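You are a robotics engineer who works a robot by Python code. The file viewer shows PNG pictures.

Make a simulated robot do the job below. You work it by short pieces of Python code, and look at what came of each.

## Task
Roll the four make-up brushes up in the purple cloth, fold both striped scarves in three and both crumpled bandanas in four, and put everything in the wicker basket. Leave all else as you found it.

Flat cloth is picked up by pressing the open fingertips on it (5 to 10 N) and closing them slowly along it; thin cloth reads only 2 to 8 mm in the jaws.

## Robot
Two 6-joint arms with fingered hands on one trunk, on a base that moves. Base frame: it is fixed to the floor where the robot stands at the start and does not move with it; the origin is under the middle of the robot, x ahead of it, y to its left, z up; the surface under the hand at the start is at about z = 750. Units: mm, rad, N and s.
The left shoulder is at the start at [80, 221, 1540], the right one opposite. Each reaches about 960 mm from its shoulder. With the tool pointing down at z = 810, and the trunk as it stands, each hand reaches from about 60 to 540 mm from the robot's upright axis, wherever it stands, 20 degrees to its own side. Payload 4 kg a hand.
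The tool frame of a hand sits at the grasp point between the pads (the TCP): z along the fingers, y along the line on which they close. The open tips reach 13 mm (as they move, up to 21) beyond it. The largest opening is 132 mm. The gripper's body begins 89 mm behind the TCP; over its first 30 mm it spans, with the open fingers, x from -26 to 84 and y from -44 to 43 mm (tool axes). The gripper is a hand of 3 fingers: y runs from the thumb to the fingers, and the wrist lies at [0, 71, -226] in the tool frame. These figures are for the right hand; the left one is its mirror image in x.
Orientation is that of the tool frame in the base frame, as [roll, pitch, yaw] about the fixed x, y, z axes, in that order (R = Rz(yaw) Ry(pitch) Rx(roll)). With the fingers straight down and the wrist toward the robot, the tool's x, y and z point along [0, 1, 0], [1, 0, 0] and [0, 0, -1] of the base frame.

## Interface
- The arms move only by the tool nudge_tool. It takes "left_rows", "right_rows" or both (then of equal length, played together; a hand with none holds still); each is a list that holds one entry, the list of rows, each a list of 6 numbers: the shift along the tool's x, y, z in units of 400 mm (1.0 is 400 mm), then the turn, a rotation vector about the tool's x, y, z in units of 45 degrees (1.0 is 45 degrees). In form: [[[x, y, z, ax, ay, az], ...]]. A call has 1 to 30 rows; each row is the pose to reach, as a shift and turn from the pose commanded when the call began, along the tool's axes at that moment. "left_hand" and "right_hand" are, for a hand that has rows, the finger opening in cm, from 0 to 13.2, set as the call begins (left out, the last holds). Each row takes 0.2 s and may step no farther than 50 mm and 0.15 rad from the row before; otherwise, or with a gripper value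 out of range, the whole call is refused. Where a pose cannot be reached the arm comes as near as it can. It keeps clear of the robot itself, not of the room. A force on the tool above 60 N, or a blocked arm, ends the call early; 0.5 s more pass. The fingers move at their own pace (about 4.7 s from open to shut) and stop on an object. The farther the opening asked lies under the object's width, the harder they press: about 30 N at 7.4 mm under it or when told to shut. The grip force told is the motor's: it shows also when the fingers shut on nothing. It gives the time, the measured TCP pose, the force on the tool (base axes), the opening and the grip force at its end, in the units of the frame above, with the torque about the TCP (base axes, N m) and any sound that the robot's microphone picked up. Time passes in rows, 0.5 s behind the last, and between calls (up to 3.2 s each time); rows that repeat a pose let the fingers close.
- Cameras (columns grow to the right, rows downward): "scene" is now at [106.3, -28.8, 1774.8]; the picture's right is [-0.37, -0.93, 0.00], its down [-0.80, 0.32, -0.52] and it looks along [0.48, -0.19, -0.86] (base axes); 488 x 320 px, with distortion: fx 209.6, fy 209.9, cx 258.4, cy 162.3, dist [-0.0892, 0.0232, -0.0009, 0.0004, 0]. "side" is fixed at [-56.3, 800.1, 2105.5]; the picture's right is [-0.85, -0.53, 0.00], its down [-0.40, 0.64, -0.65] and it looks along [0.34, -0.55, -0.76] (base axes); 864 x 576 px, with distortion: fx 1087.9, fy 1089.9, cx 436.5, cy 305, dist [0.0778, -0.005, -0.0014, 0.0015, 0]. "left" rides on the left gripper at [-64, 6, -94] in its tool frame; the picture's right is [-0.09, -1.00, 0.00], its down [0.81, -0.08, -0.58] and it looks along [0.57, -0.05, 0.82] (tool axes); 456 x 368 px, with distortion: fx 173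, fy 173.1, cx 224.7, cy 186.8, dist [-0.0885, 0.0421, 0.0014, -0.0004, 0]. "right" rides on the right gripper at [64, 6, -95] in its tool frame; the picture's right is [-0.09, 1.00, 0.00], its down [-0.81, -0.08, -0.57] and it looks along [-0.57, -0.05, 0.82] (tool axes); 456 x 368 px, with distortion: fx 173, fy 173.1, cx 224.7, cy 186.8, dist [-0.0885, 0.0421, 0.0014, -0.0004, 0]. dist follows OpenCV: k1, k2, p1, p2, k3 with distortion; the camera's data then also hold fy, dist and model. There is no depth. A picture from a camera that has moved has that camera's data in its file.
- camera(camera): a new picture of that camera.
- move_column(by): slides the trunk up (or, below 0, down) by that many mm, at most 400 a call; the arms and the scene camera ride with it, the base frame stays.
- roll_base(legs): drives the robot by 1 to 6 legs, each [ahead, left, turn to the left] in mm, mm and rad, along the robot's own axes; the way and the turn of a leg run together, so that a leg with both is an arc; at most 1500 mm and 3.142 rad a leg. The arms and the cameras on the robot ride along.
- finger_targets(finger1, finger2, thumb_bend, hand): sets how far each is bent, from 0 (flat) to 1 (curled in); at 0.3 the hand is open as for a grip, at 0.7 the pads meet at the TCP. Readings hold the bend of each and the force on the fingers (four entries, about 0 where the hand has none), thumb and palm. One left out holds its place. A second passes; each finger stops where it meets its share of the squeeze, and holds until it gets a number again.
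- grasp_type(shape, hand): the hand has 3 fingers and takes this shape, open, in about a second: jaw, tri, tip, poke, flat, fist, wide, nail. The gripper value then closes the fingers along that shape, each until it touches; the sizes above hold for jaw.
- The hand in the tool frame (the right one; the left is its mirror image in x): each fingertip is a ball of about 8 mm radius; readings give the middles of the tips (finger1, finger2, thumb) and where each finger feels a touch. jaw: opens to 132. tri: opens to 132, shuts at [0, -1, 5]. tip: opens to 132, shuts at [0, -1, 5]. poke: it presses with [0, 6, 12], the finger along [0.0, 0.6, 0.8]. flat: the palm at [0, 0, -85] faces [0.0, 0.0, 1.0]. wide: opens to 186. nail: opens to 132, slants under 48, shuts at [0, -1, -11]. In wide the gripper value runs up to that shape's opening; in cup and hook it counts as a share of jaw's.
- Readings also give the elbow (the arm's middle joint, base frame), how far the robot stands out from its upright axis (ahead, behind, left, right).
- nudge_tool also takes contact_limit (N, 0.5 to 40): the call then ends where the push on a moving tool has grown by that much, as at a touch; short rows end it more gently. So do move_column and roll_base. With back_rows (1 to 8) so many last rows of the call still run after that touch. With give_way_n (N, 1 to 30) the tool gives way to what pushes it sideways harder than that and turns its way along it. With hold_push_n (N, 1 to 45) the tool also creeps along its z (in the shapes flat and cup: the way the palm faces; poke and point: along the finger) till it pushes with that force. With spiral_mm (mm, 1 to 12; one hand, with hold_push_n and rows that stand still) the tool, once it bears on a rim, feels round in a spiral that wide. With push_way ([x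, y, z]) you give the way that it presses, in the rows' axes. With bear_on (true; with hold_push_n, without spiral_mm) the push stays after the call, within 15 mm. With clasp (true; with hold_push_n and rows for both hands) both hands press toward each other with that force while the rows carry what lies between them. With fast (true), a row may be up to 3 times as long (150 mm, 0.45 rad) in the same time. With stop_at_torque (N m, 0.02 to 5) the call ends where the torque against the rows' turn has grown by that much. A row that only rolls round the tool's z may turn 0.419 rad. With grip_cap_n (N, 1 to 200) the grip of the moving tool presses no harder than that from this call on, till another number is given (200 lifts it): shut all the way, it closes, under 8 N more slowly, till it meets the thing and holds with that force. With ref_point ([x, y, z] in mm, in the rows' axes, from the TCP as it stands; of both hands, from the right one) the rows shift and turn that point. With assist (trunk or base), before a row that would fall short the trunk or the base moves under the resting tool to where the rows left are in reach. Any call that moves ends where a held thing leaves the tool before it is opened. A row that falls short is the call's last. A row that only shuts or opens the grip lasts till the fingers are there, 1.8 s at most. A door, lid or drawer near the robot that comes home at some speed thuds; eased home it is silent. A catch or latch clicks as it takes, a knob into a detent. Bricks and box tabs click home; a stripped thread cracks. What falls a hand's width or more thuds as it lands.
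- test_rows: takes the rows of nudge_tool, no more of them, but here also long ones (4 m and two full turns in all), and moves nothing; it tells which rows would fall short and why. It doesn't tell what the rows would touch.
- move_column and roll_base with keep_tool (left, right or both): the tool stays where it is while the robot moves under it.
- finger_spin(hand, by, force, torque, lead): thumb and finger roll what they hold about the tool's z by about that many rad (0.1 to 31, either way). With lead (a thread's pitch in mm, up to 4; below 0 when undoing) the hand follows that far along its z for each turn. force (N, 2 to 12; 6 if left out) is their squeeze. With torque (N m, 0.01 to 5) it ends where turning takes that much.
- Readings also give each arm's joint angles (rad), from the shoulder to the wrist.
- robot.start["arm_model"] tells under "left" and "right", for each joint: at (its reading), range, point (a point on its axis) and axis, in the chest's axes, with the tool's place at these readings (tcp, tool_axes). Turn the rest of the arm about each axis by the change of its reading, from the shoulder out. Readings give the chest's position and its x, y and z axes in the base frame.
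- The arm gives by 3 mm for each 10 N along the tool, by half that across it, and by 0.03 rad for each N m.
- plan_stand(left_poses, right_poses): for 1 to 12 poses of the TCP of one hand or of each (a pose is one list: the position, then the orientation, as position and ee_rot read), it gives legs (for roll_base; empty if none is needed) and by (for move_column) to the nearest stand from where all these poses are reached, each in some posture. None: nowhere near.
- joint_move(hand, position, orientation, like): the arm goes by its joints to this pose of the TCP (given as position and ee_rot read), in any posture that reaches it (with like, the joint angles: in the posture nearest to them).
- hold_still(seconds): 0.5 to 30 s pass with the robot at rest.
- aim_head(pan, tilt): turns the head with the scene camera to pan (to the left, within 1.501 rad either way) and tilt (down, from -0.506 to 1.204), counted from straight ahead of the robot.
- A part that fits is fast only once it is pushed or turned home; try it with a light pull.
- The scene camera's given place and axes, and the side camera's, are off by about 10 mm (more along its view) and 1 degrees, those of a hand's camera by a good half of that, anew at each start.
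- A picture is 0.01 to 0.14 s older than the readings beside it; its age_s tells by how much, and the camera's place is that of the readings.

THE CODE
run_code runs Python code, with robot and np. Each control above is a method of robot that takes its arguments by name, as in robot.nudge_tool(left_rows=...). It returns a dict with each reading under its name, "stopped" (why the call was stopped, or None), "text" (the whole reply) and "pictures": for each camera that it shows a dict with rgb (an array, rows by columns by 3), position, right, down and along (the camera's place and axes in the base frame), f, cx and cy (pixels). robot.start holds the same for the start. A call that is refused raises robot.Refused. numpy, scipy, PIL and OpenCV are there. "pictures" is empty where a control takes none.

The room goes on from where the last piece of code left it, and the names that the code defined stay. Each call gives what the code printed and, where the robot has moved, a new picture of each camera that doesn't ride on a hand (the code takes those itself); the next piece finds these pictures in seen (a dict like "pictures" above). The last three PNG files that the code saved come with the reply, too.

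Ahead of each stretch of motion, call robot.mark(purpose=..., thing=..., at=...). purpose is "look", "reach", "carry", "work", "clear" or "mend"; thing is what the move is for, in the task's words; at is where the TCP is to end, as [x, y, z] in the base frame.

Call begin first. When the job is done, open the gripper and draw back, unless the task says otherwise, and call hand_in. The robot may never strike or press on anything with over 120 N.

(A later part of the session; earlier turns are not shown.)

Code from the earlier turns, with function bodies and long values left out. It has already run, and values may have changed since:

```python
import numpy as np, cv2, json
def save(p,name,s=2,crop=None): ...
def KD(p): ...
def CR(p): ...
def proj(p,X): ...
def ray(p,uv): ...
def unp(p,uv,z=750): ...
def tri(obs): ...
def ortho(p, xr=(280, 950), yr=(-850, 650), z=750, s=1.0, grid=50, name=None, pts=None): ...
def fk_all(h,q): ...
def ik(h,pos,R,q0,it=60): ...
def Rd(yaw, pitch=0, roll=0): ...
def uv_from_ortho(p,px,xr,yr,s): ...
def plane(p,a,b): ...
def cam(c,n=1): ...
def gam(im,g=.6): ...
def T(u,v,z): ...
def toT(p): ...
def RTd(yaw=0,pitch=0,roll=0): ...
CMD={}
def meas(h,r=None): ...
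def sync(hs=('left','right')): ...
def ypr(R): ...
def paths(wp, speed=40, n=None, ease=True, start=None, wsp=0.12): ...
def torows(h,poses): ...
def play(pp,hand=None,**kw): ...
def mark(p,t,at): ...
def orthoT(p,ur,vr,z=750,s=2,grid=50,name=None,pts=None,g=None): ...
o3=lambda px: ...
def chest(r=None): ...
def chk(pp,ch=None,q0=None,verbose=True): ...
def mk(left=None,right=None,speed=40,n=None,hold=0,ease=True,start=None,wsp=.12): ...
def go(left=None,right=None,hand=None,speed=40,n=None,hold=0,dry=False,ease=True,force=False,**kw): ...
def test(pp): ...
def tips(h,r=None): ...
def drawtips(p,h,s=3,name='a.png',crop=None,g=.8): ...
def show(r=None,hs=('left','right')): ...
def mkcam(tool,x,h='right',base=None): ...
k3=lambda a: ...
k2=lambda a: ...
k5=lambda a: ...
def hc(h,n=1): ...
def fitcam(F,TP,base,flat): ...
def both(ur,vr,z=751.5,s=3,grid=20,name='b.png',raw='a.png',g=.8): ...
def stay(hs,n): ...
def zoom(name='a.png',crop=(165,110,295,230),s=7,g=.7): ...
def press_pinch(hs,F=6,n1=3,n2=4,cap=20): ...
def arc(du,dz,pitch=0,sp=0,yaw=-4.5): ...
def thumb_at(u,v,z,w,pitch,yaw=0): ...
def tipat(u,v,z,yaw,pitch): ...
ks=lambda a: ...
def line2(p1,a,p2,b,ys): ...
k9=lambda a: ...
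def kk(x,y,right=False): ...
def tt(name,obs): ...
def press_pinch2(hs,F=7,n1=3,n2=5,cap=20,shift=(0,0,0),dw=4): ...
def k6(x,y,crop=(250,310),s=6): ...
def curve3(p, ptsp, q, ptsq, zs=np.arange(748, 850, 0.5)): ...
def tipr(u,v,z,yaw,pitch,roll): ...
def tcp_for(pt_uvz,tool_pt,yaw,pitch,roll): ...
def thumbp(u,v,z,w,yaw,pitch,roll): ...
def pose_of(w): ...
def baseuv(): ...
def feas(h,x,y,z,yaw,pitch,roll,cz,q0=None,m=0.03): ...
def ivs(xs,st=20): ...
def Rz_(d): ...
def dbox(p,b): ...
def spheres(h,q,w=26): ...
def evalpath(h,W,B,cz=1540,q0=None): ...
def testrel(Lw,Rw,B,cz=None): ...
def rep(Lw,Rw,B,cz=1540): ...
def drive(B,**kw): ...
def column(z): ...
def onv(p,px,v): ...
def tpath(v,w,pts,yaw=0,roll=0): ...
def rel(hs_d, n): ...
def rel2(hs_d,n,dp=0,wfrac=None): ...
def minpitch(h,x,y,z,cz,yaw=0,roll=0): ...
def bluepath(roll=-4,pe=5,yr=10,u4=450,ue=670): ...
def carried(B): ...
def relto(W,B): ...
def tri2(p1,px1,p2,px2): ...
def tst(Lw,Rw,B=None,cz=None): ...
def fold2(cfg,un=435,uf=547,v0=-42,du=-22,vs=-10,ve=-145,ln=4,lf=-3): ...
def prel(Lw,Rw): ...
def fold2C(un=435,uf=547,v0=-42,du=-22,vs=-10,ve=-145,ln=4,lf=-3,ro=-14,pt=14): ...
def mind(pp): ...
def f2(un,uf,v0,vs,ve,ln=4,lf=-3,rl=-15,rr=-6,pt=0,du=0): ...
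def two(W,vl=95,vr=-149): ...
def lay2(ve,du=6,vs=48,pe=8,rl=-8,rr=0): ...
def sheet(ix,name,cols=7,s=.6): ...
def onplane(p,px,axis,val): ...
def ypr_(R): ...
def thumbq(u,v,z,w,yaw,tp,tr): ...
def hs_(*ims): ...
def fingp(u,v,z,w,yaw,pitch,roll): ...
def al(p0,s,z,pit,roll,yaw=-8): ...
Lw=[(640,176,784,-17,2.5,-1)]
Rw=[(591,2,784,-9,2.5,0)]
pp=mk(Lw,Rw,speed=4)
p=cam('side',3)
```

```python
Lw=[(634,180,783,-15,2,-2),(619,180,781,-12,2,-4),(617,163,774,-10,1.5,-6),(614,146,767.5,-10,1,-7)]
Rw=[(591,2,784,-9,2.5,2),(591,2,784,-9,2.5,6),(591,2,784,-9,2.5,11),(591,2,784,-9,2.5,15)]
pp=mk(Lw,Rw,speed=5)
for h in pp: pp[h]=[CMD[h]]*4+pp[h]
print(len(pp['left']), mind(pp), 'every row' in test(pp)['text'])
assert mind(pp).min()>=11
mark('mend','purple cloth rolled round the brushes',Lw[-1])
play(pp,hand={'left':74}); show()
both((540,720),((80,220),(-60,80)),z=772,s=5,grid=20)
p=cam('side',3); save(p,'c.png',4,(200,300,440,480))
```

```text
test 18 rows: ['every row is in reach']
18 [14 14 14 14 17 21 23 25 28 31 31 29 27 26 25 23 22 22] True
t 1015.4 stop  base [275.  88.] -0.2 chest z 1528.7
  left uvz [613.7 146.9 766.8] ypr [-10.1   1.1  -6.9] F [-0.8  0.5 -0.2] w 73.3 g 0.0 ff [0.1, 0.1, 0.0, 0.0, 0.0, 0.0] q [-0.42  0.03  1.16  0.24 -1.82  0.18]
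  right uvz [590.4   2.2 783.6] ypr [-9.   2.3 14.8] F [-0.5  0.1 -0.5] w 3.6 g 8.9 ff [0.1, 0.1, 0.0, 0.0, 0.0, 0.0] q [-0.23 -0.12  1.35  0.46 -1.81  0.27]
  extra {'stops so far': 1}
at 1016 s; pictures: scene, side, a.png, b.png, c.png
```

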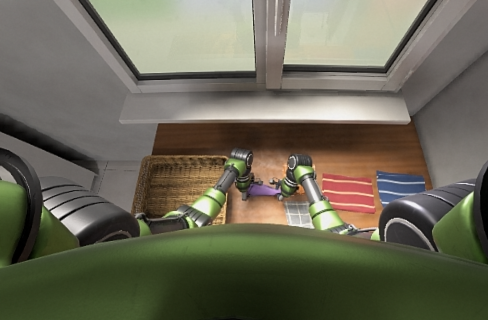

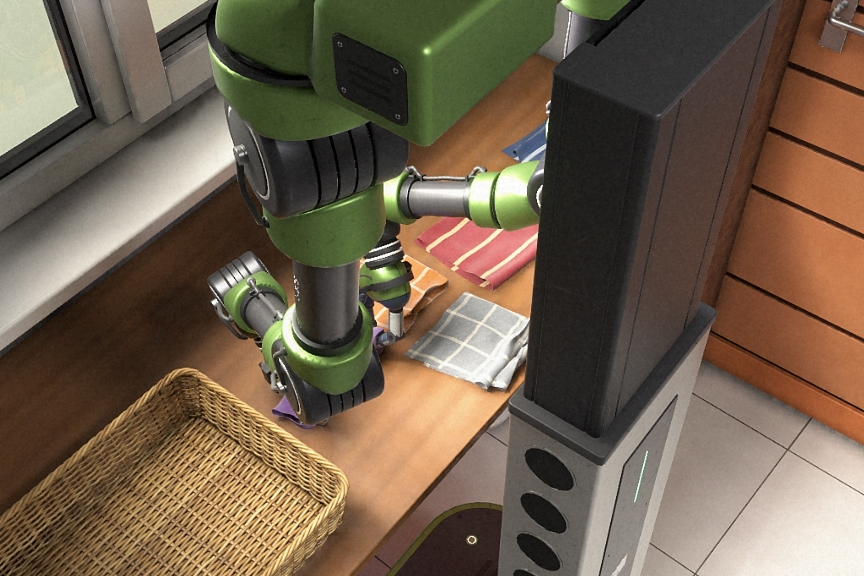

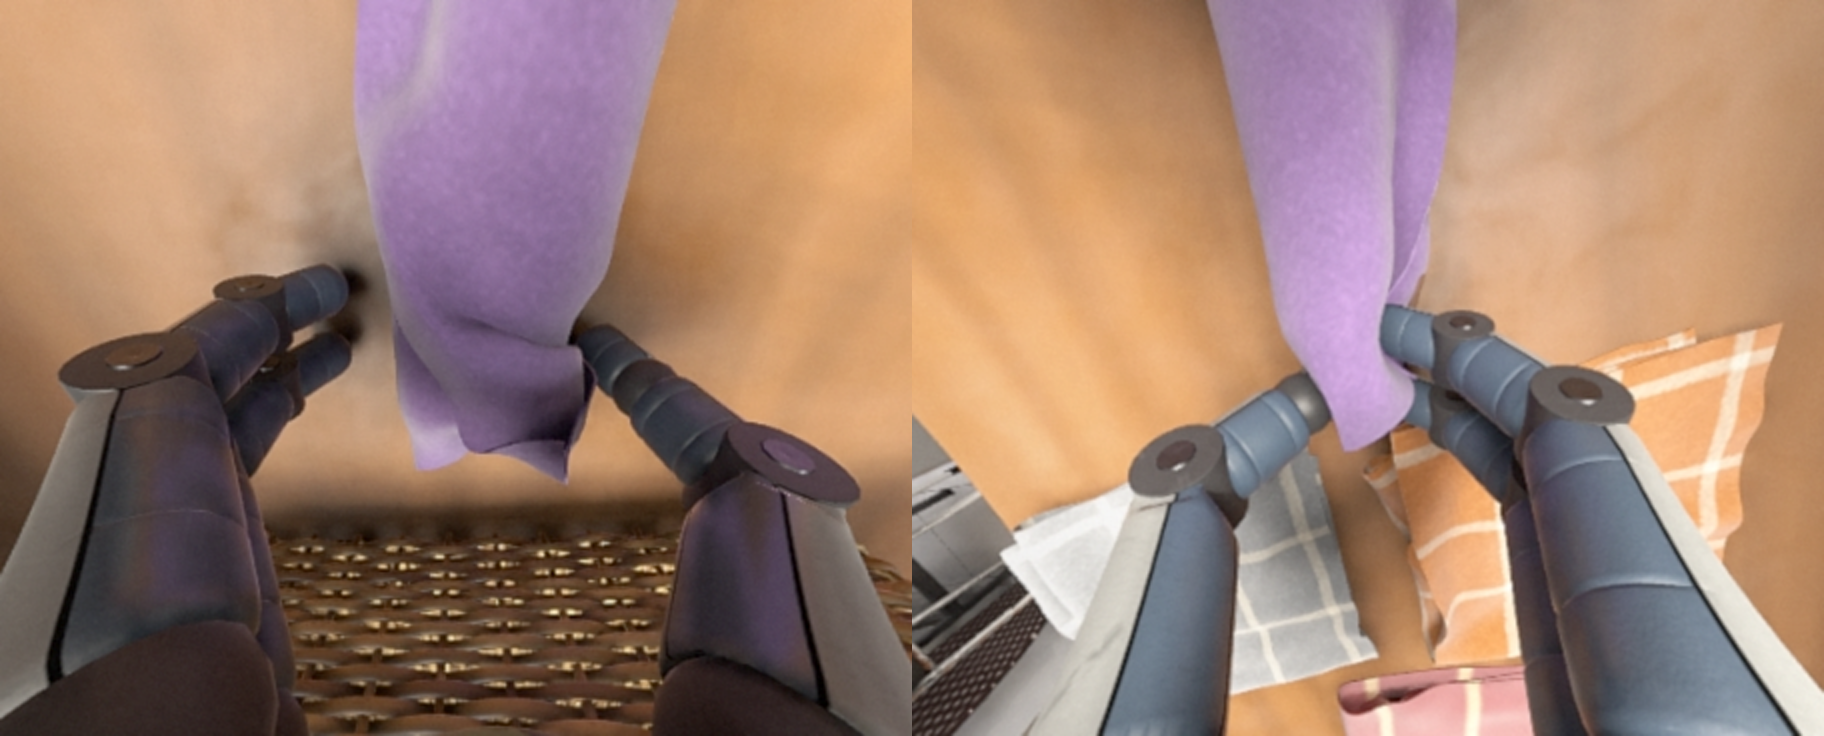

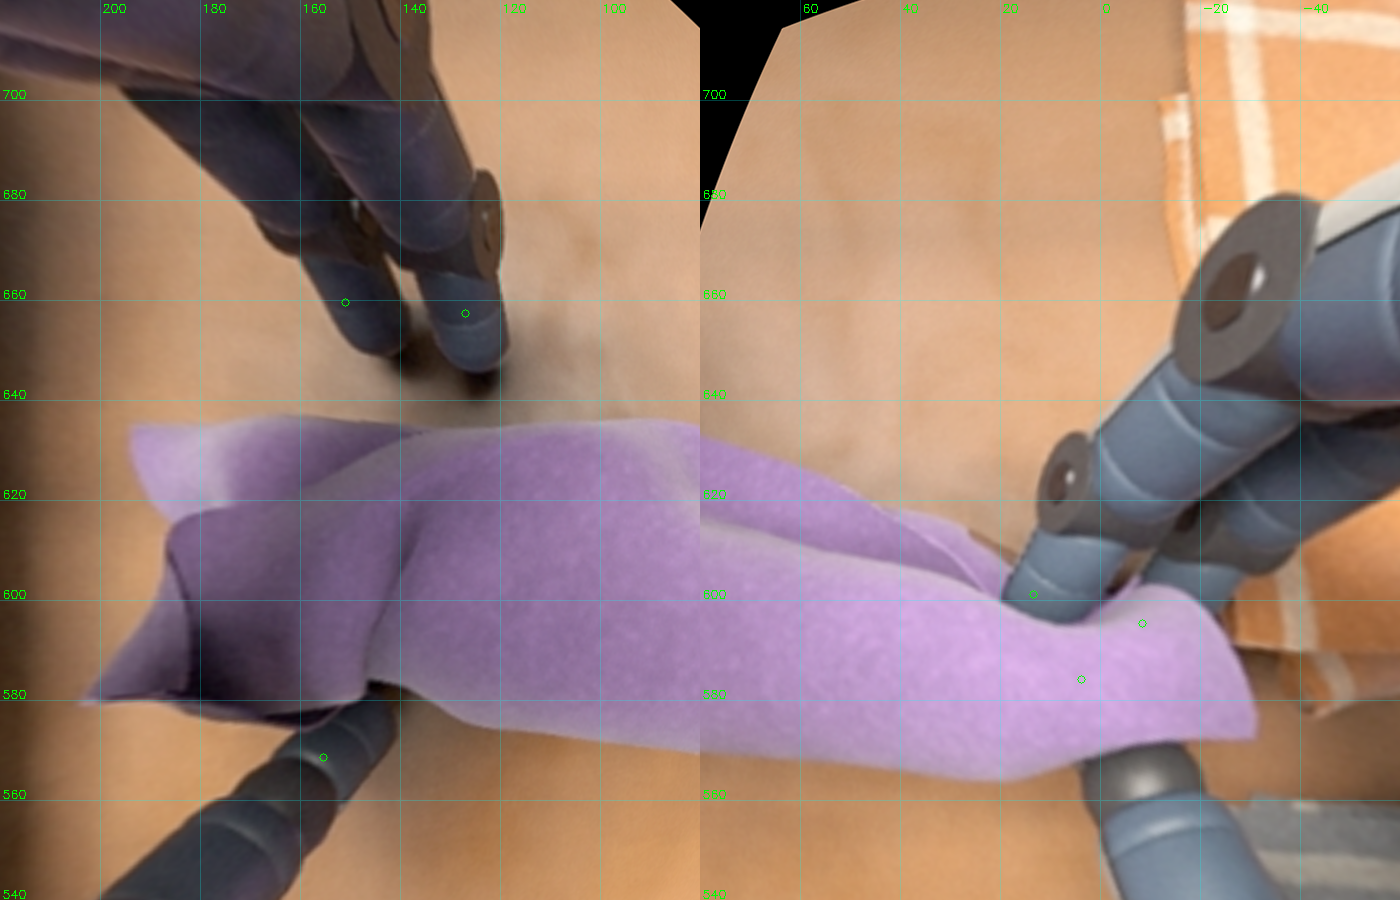

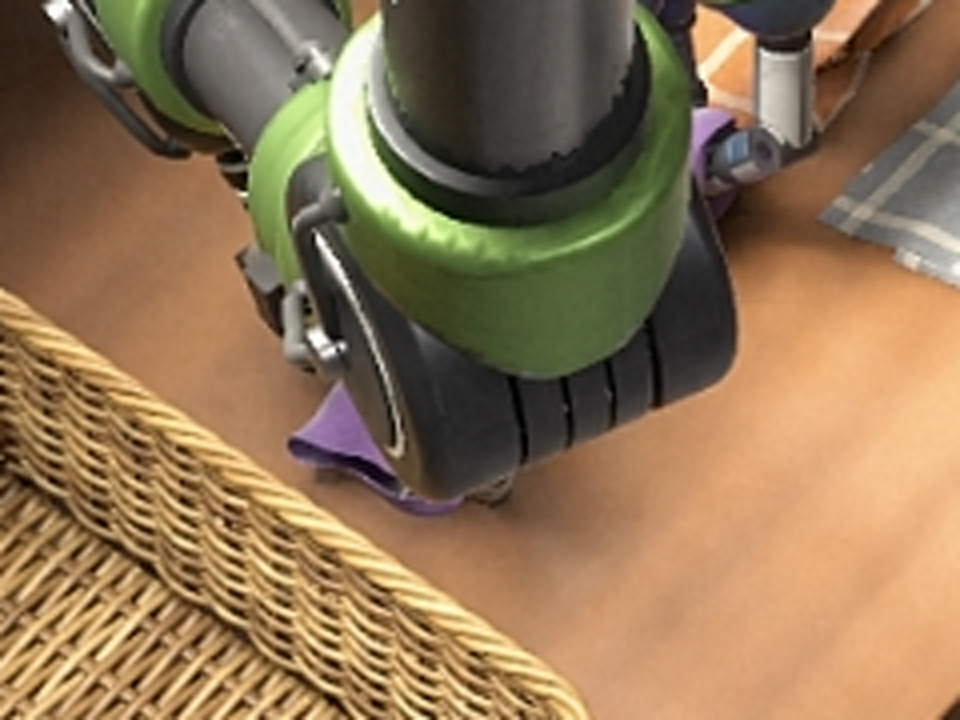

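```python
pp=mk([(610,146,767,-10,1,-7)],None,speed=2)
pp['left']+= [pp['left'][-1]]*(10-len(pp['left']))
mark('reach','purple cloth rolled round the brushes',(610,146,767))
play(pp,hand={'left':0},grip_cap_n=8); show()
both((540,720),((80,220),(-60,80)),z=780,s=5,grid=20)
print(np.round(toT(tips('left')),1))
```

```text
t 1019.9 stop  base [275.  88.] -0.2 chest z 1528.7
  left uvz [609.8 147.2 766. ] ypr [-10.1   1.1  -6.9] F [ 0.7 -0.5  0.7] w 18.5 g 8.3 ff [2.4, 1.1, 0.0, 0.0, 0.1, 0.0] q [-0.42  0.02  1.17  0.25 -1.81  0.19]
  right uvz [590.4   2.1 783.8] ypr [-9.   2.3 14.8] F [-0.8  0.2 -0.2] w 2.1 g 5.3 ff [0.0, 0.1, 0.0, 0.0, 0.1, 0.1] q [-0.23 -0.12  1.35  0.46 -1.82  0.27]
  extra {'left_mean force': [0.38, -0.43, 0.24], 'left_touch': [[-12.0, 9.3, 6.2], [10.6, 6.6, 6.0], None], 'right_mean force': [-0.81, 0.11, -0.15], 'stops so far': 1}
[[622.1 132.5 762.6]
 [624.8 156.1 760.1]
 [593.3 149.4 761.7]]
at 1020 s; pictures: scene, side, a.png, b.png
```

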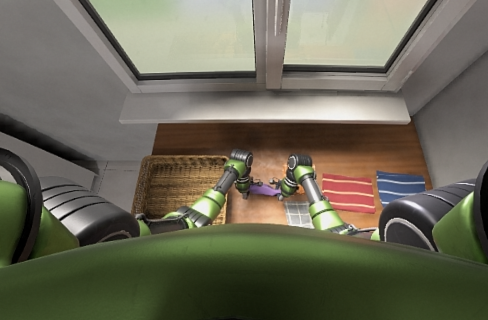

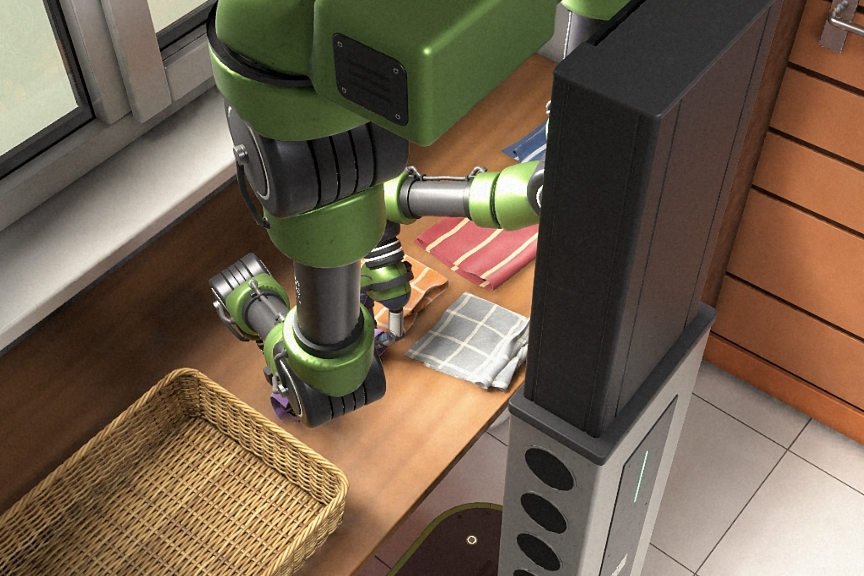

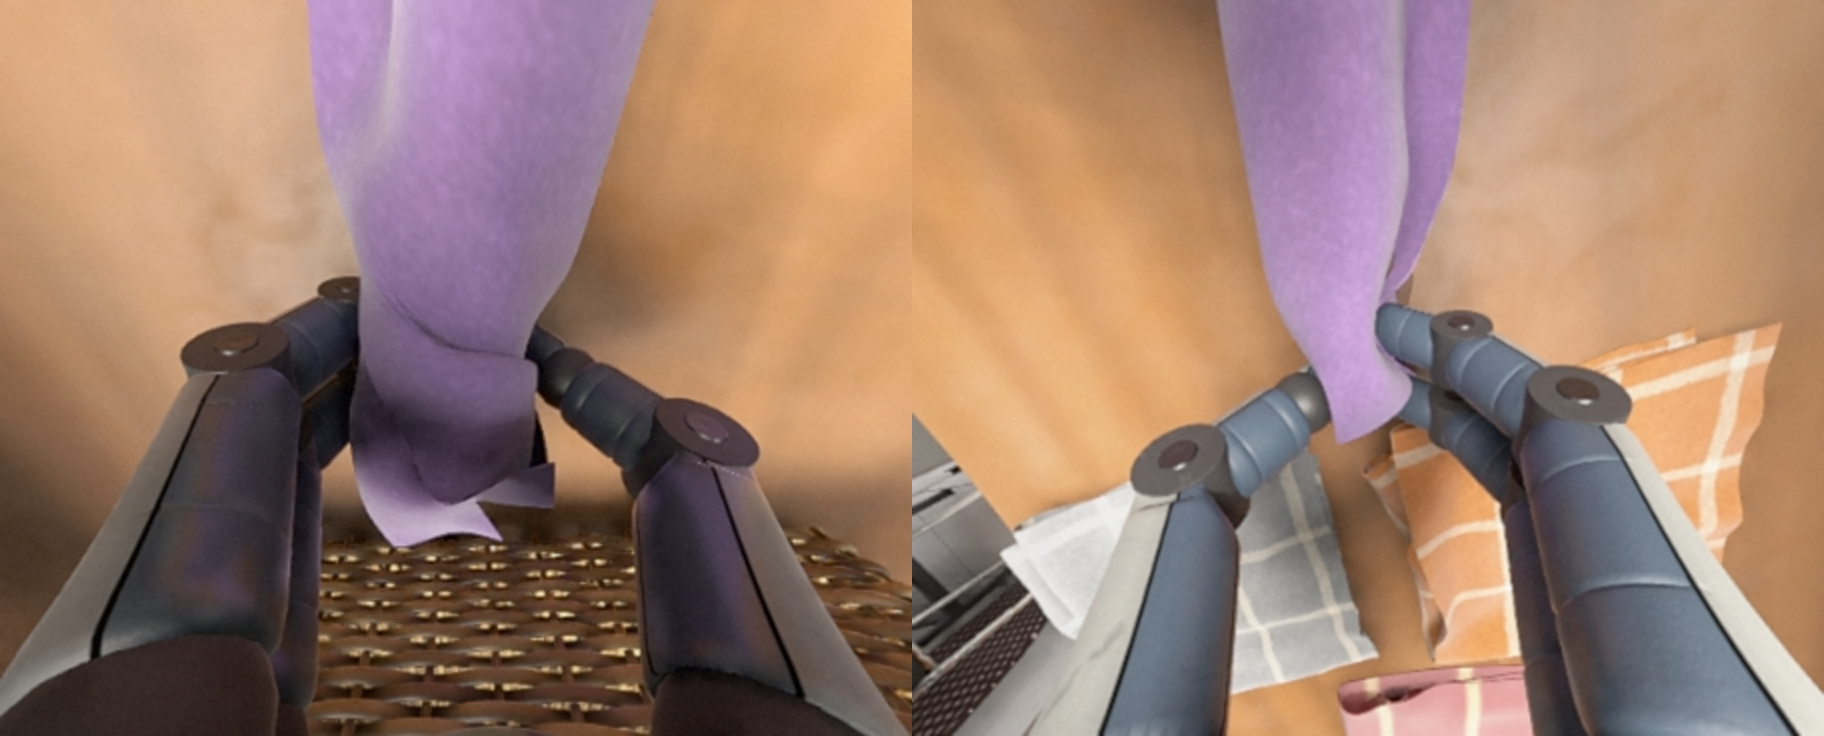

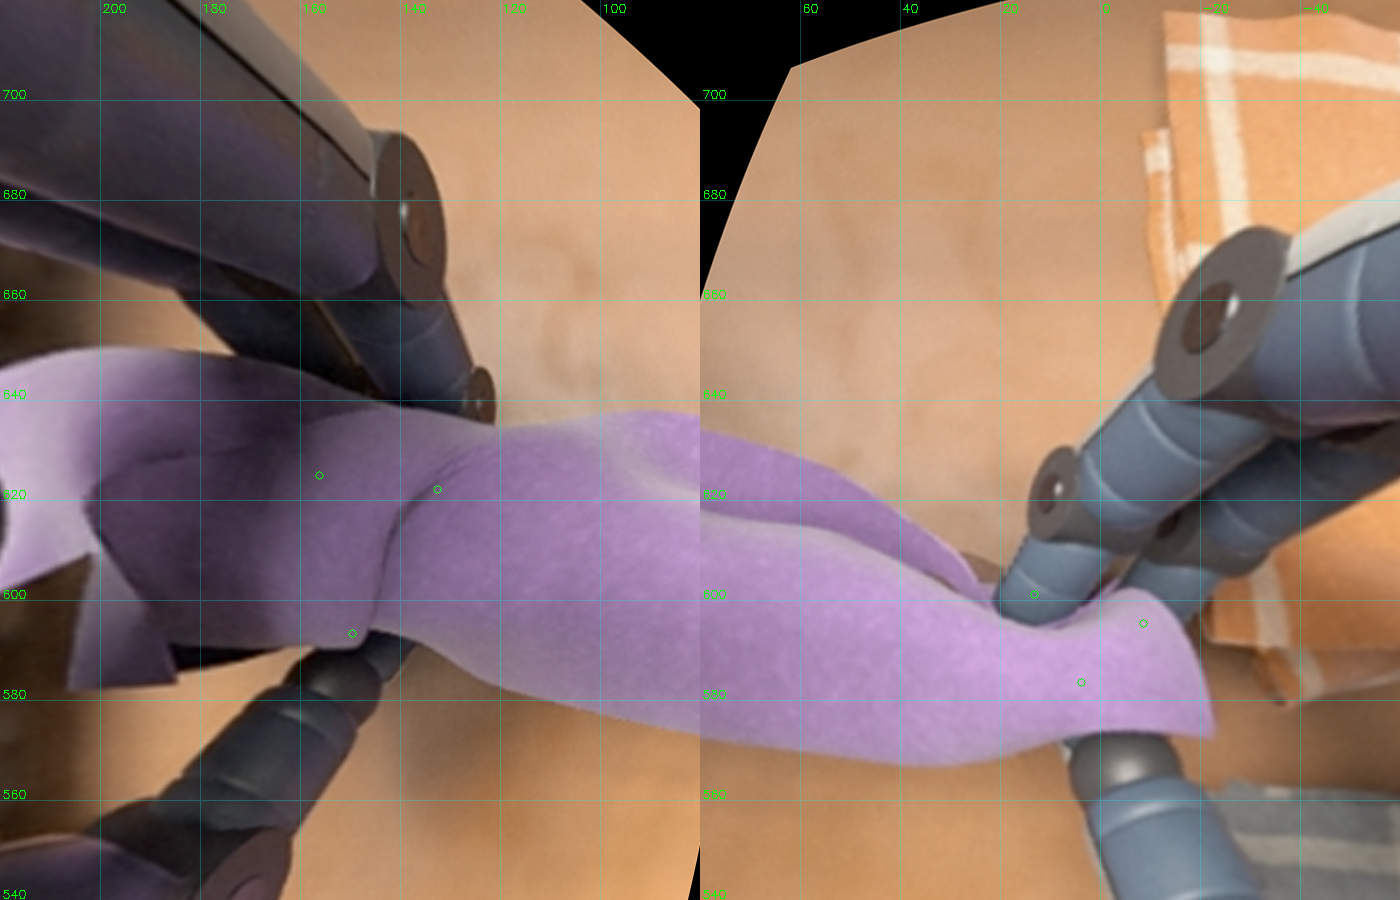

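```python
p=cam('side',6); save(p,'c.png',8,(250,365,350,445))
l=hc('left',4); q=dict(l); q['rgb']=gam(l['rgb'],.55); save(q,'a.png',6,(150,130,330,290))
r=hc('right',4); q=dict(r); q['rgb']=gam(r['rgb'],.7); save(q,'b.png',6,(150,90,330,250))
```

```text
at 1025 s; pictures: c.png, a.png, b.png
```

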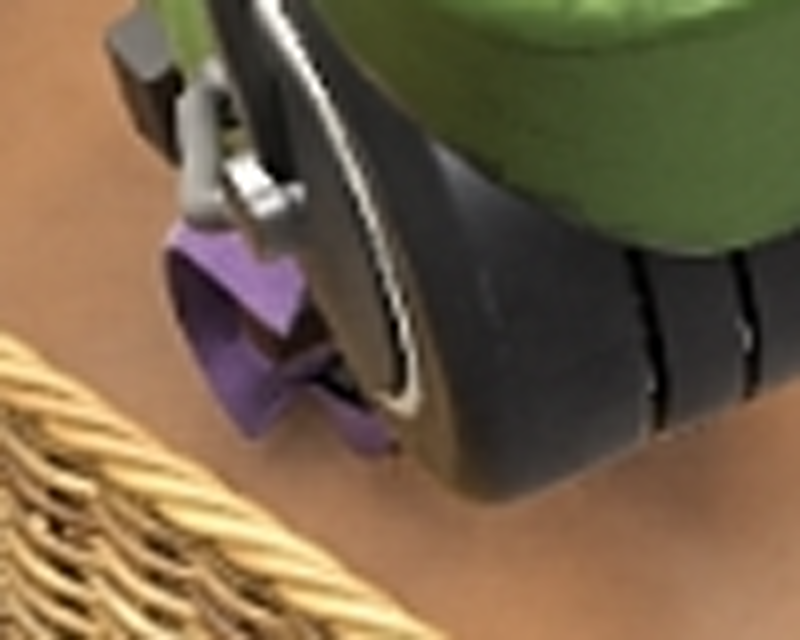

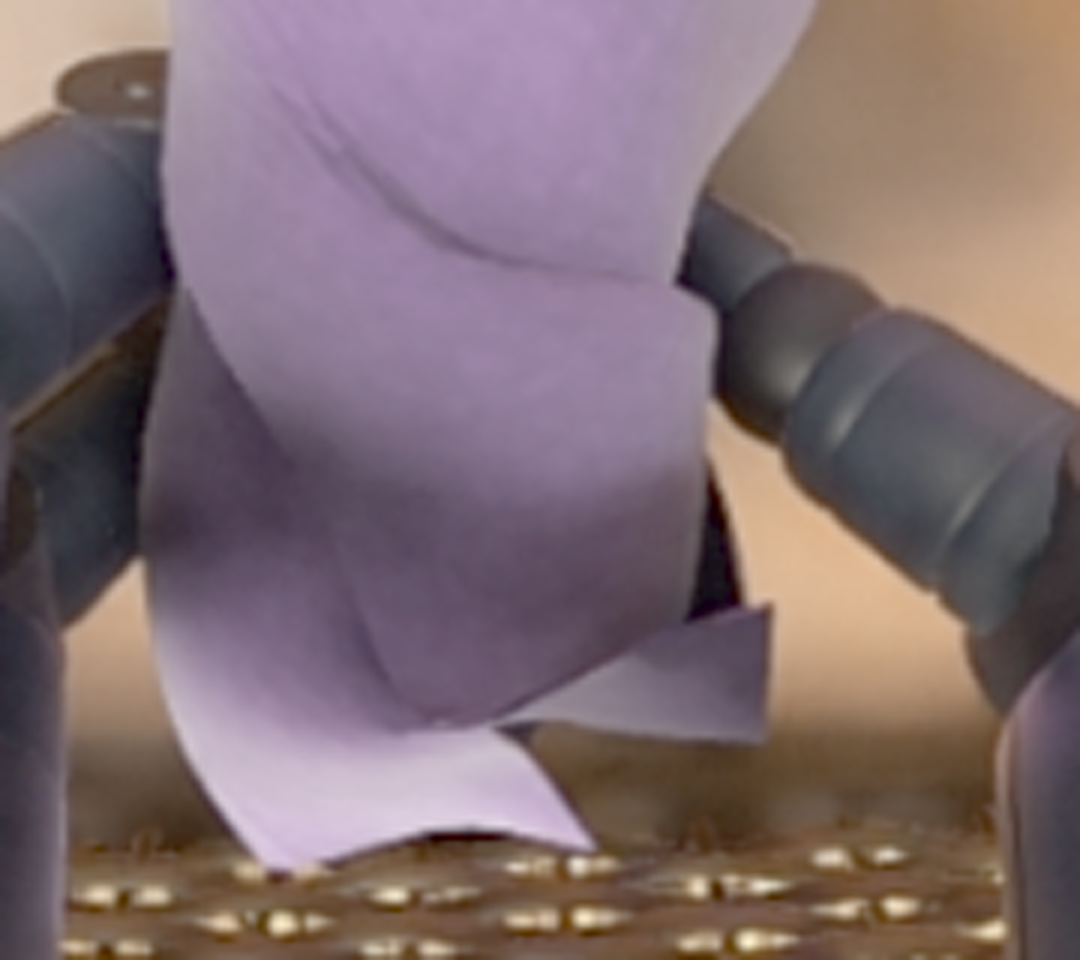

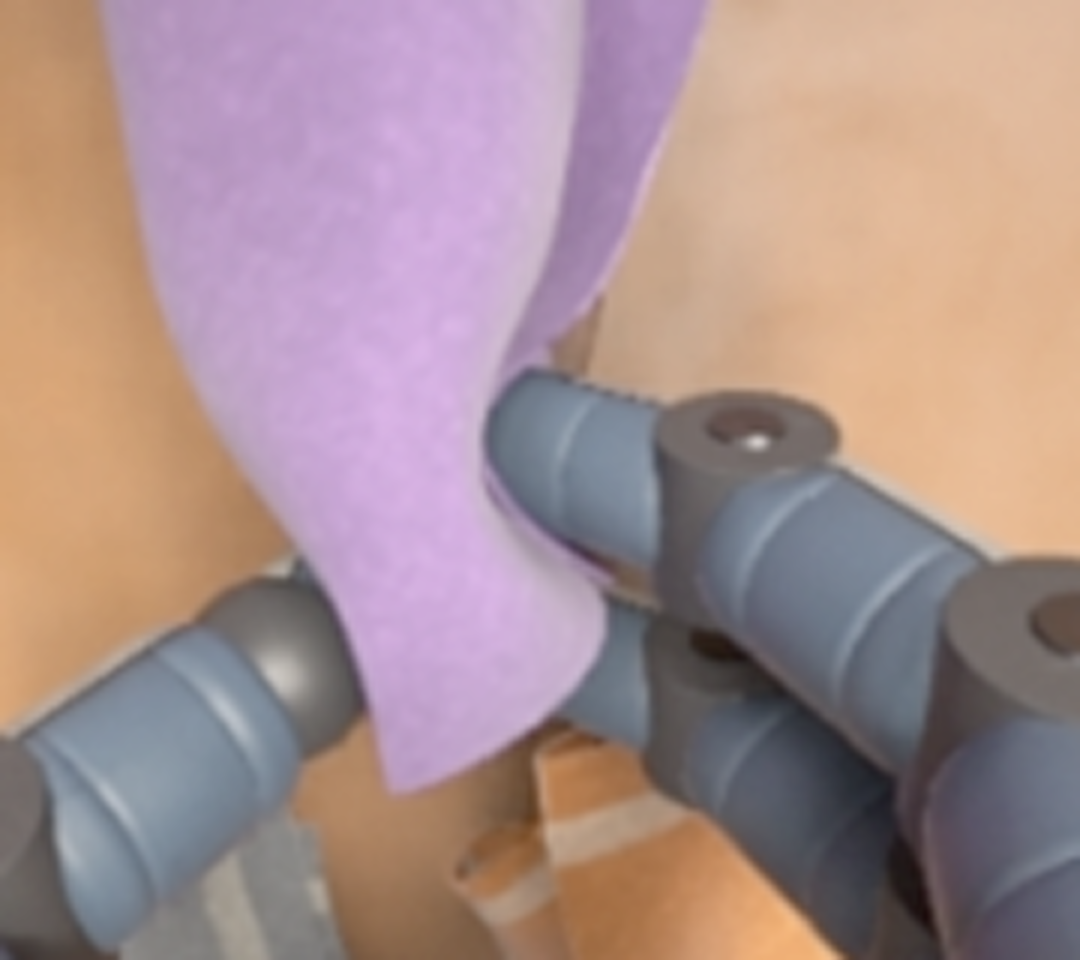

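```python
show()
Lw=[(610,147,785,-10,2.5,-7),(610,148,803,-10,5,-7)]
Rw=[(591,2,795,-9,3.5,15),(591,1,813,-9,6,15)]
pp=mk(Lw,Rw,speed=5)
print(len(pp['left']), mind(pp), 'every row' in test(pp)['text'])
mark('carry','purple cloth rolled round the brushes',Lw[-1])
play(pp); show()
both((540,720),((60,220),(-60,100)),z=800,s=4,grid=20)
p=cam('side',3); save(p,'c.png',4,(200,300,440,480))
```

```text
t 1019.9 stop  base [275.  88.] -0.2 chest z 1528.7
  left uvz [609.8 147.2 766. ] ypr [-10.1   1.1  -6.9] F [ 0.7 -0.5  0.7] w 18.5 g 8.3 ff [2.4, 1.1, 0.0, 0.0, 0.1, 0.0] q [-0.42  0.02  1.17  0.25 -1.81  0.19]
  right uvz [590.4   2.1 783.8] ypr [-9.   2.3 14.8] F [-0.8  0.2 -0.2] w 2.1 g 5.3 ff [0.0, 0.1, 0.0, 0.0, 0.1, 0.1] q [-0.23 -0.12  1.35  0.46 -1.82  0.27]
  extra {'left_mean force': [0.38, -0.43, 0.24], 'left_touch': [[-12.0, 9.3, 6.2], [10.6, 6.6, 6.0], None], 'right_mean force': [-0.81, 0.11, -0.15], 'stops so far': 1}
test 9 rows: ['every row is in reach']
9 [22 21 21 21 21 21 22 23 23] True
t 1030.5 stop  base [275.  88.] -0.2 chest z 1528.7
  left uvz [609.4 148.7 802.4] ypr [-10.2   5.   -6.8] F [-0.5 -1.3 -0.8] w 17.0 g 8.0 ff [0.9, 1.7, 0.0, 0.0, 0.0, 0.1] q [-0.44 -0.07  1.4   0.24 -1.88  0.24]
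  right uvz [5.906e+02 6.000e-01 8.123e+02] ypr [-9.   6.  14.8] F [-0.9  0.3 -0.3] w 0.4 g 7.8 ff [0.0, 0.0, 0.0, 0.0, 0.1, 0.0] q [-0.23 -0.19  1.52  0.46 -1.84  0.31]
  extra {'left_touch': [[-12.0, 9.2, 6.7], [11.2, 7.5, 5.4], None], 'stops so far': 1}
at 1031 s; pictures: scene, side, a.png, b.png, c.png
```

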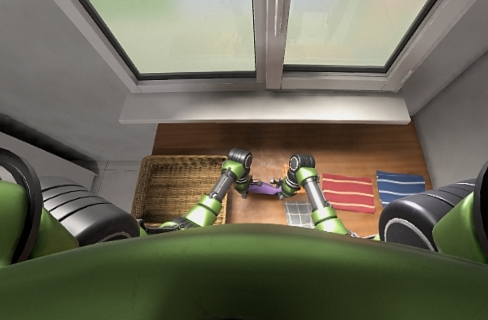

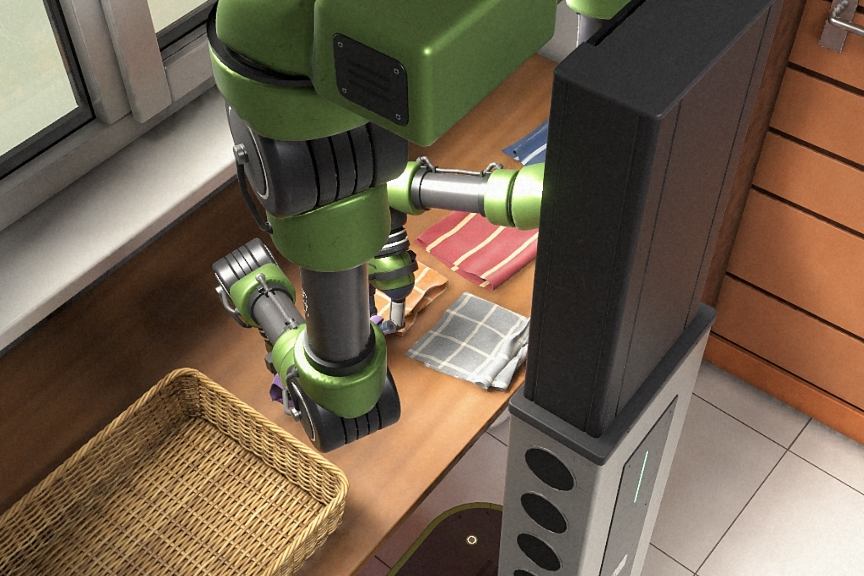

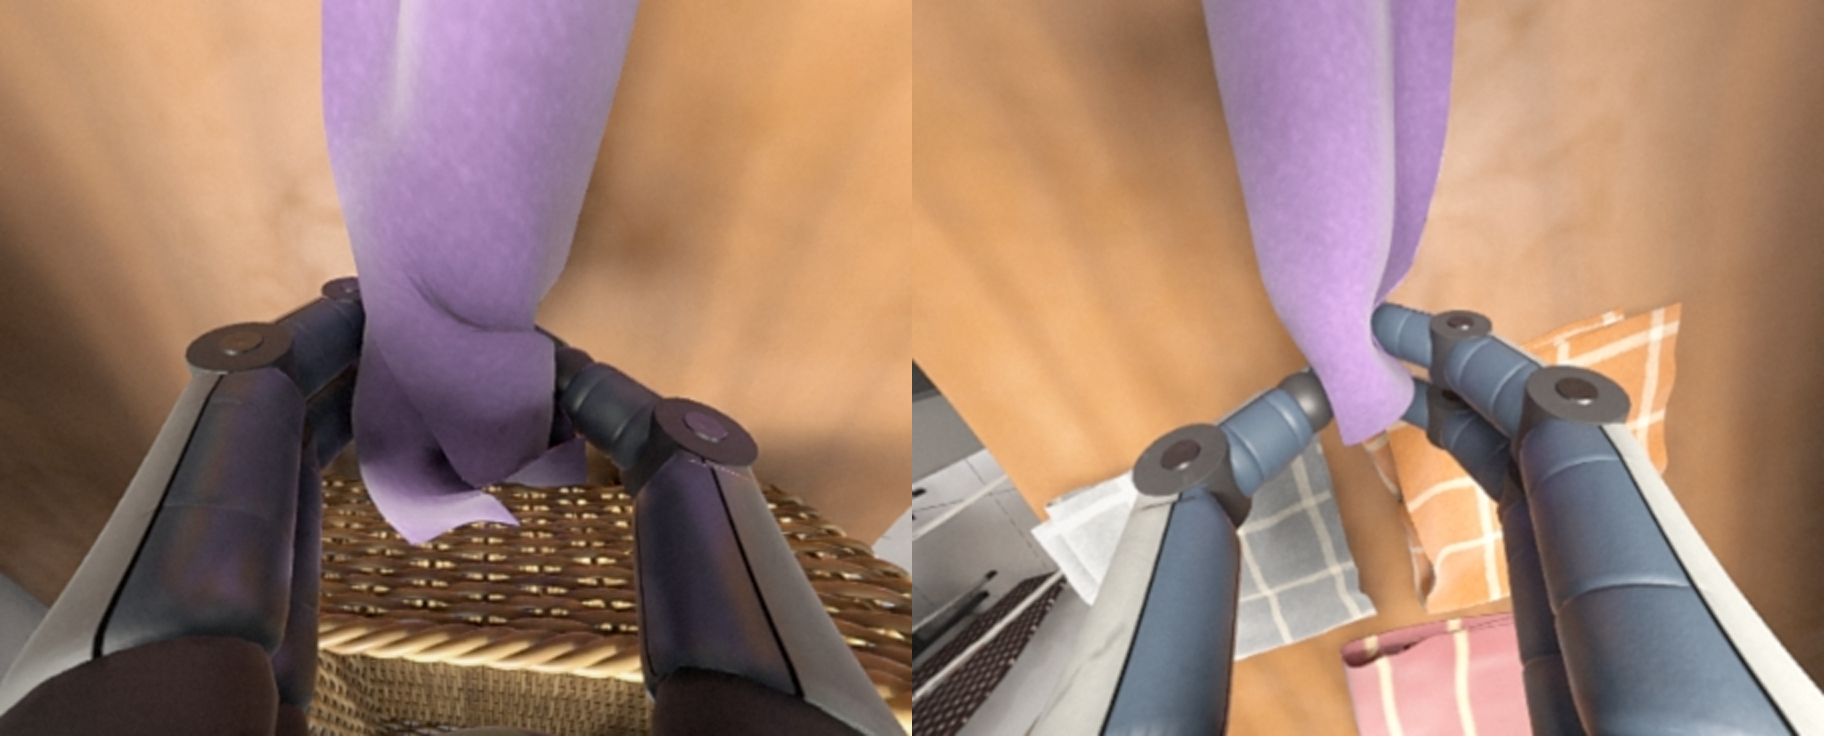

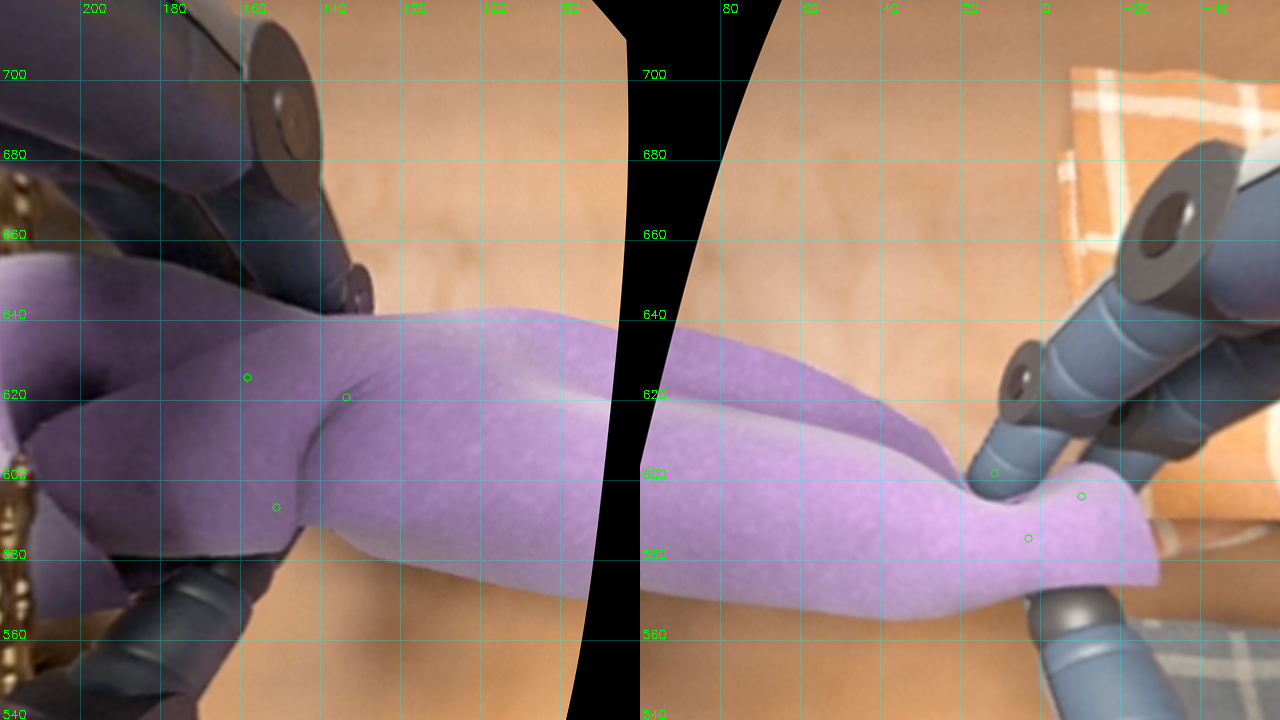

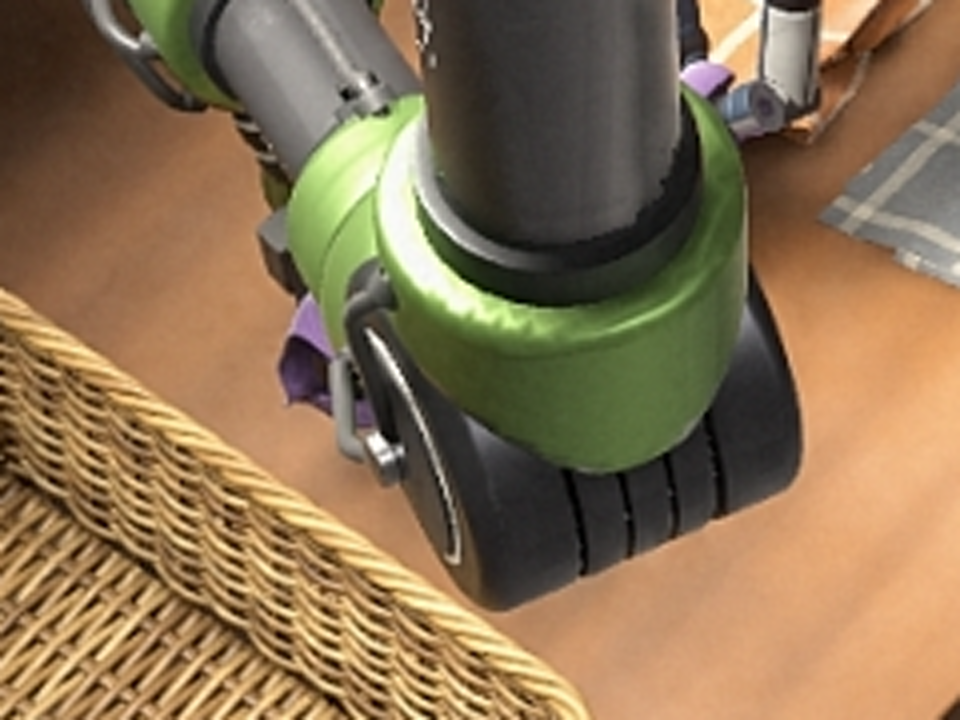

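```python
B=(285,405,0)
Lw=[(625,467,900,-5,12,-7),(668,480,850,-3,14,-7),(676,482,800,-3,15,-7),(676,482,772,-3,15,-7)]
Rw=[(619,318,910,-3,13,15),(668,331,860,-2,15,14),(676,333,810,-2,16,13),(676,333,782,-2,16,13)]
print(tst(Lw,Rw,B,1584)); rep(Lw,Rw,B,1584)
print(tst(Lw,Rw,B,1560)); rep(Lw,Rw,B,1560)
p=cam('scene',3); orthoT(p,(380,800),(200,700),845,2,50,'a.png',g=.8)
p=cam('side',3); orthoT(p,(380,800),(200,700),845,2,50,'b.png',g=.8)
orthoT(p,(380,800),(200,700),758,2,50,'c.png',g=.8)
```

```text
['every row is in reach']
  left ok 1111 mg [0.13, 0.29, 0.47, 0.58] clear []
  right ok 1111 mg [0.15, 0.31, 0.48, 0.58] clear []
['every row is in reach']
  left ok 1111 mg [0.06, 0.22, 0.39, 0.49] clear []
  right ok 1111 mg [0.09, 0.24, 0.41, 0.5] clear []
at 1031 s; pictures: scene, side, a.png, b.png, c.png
```

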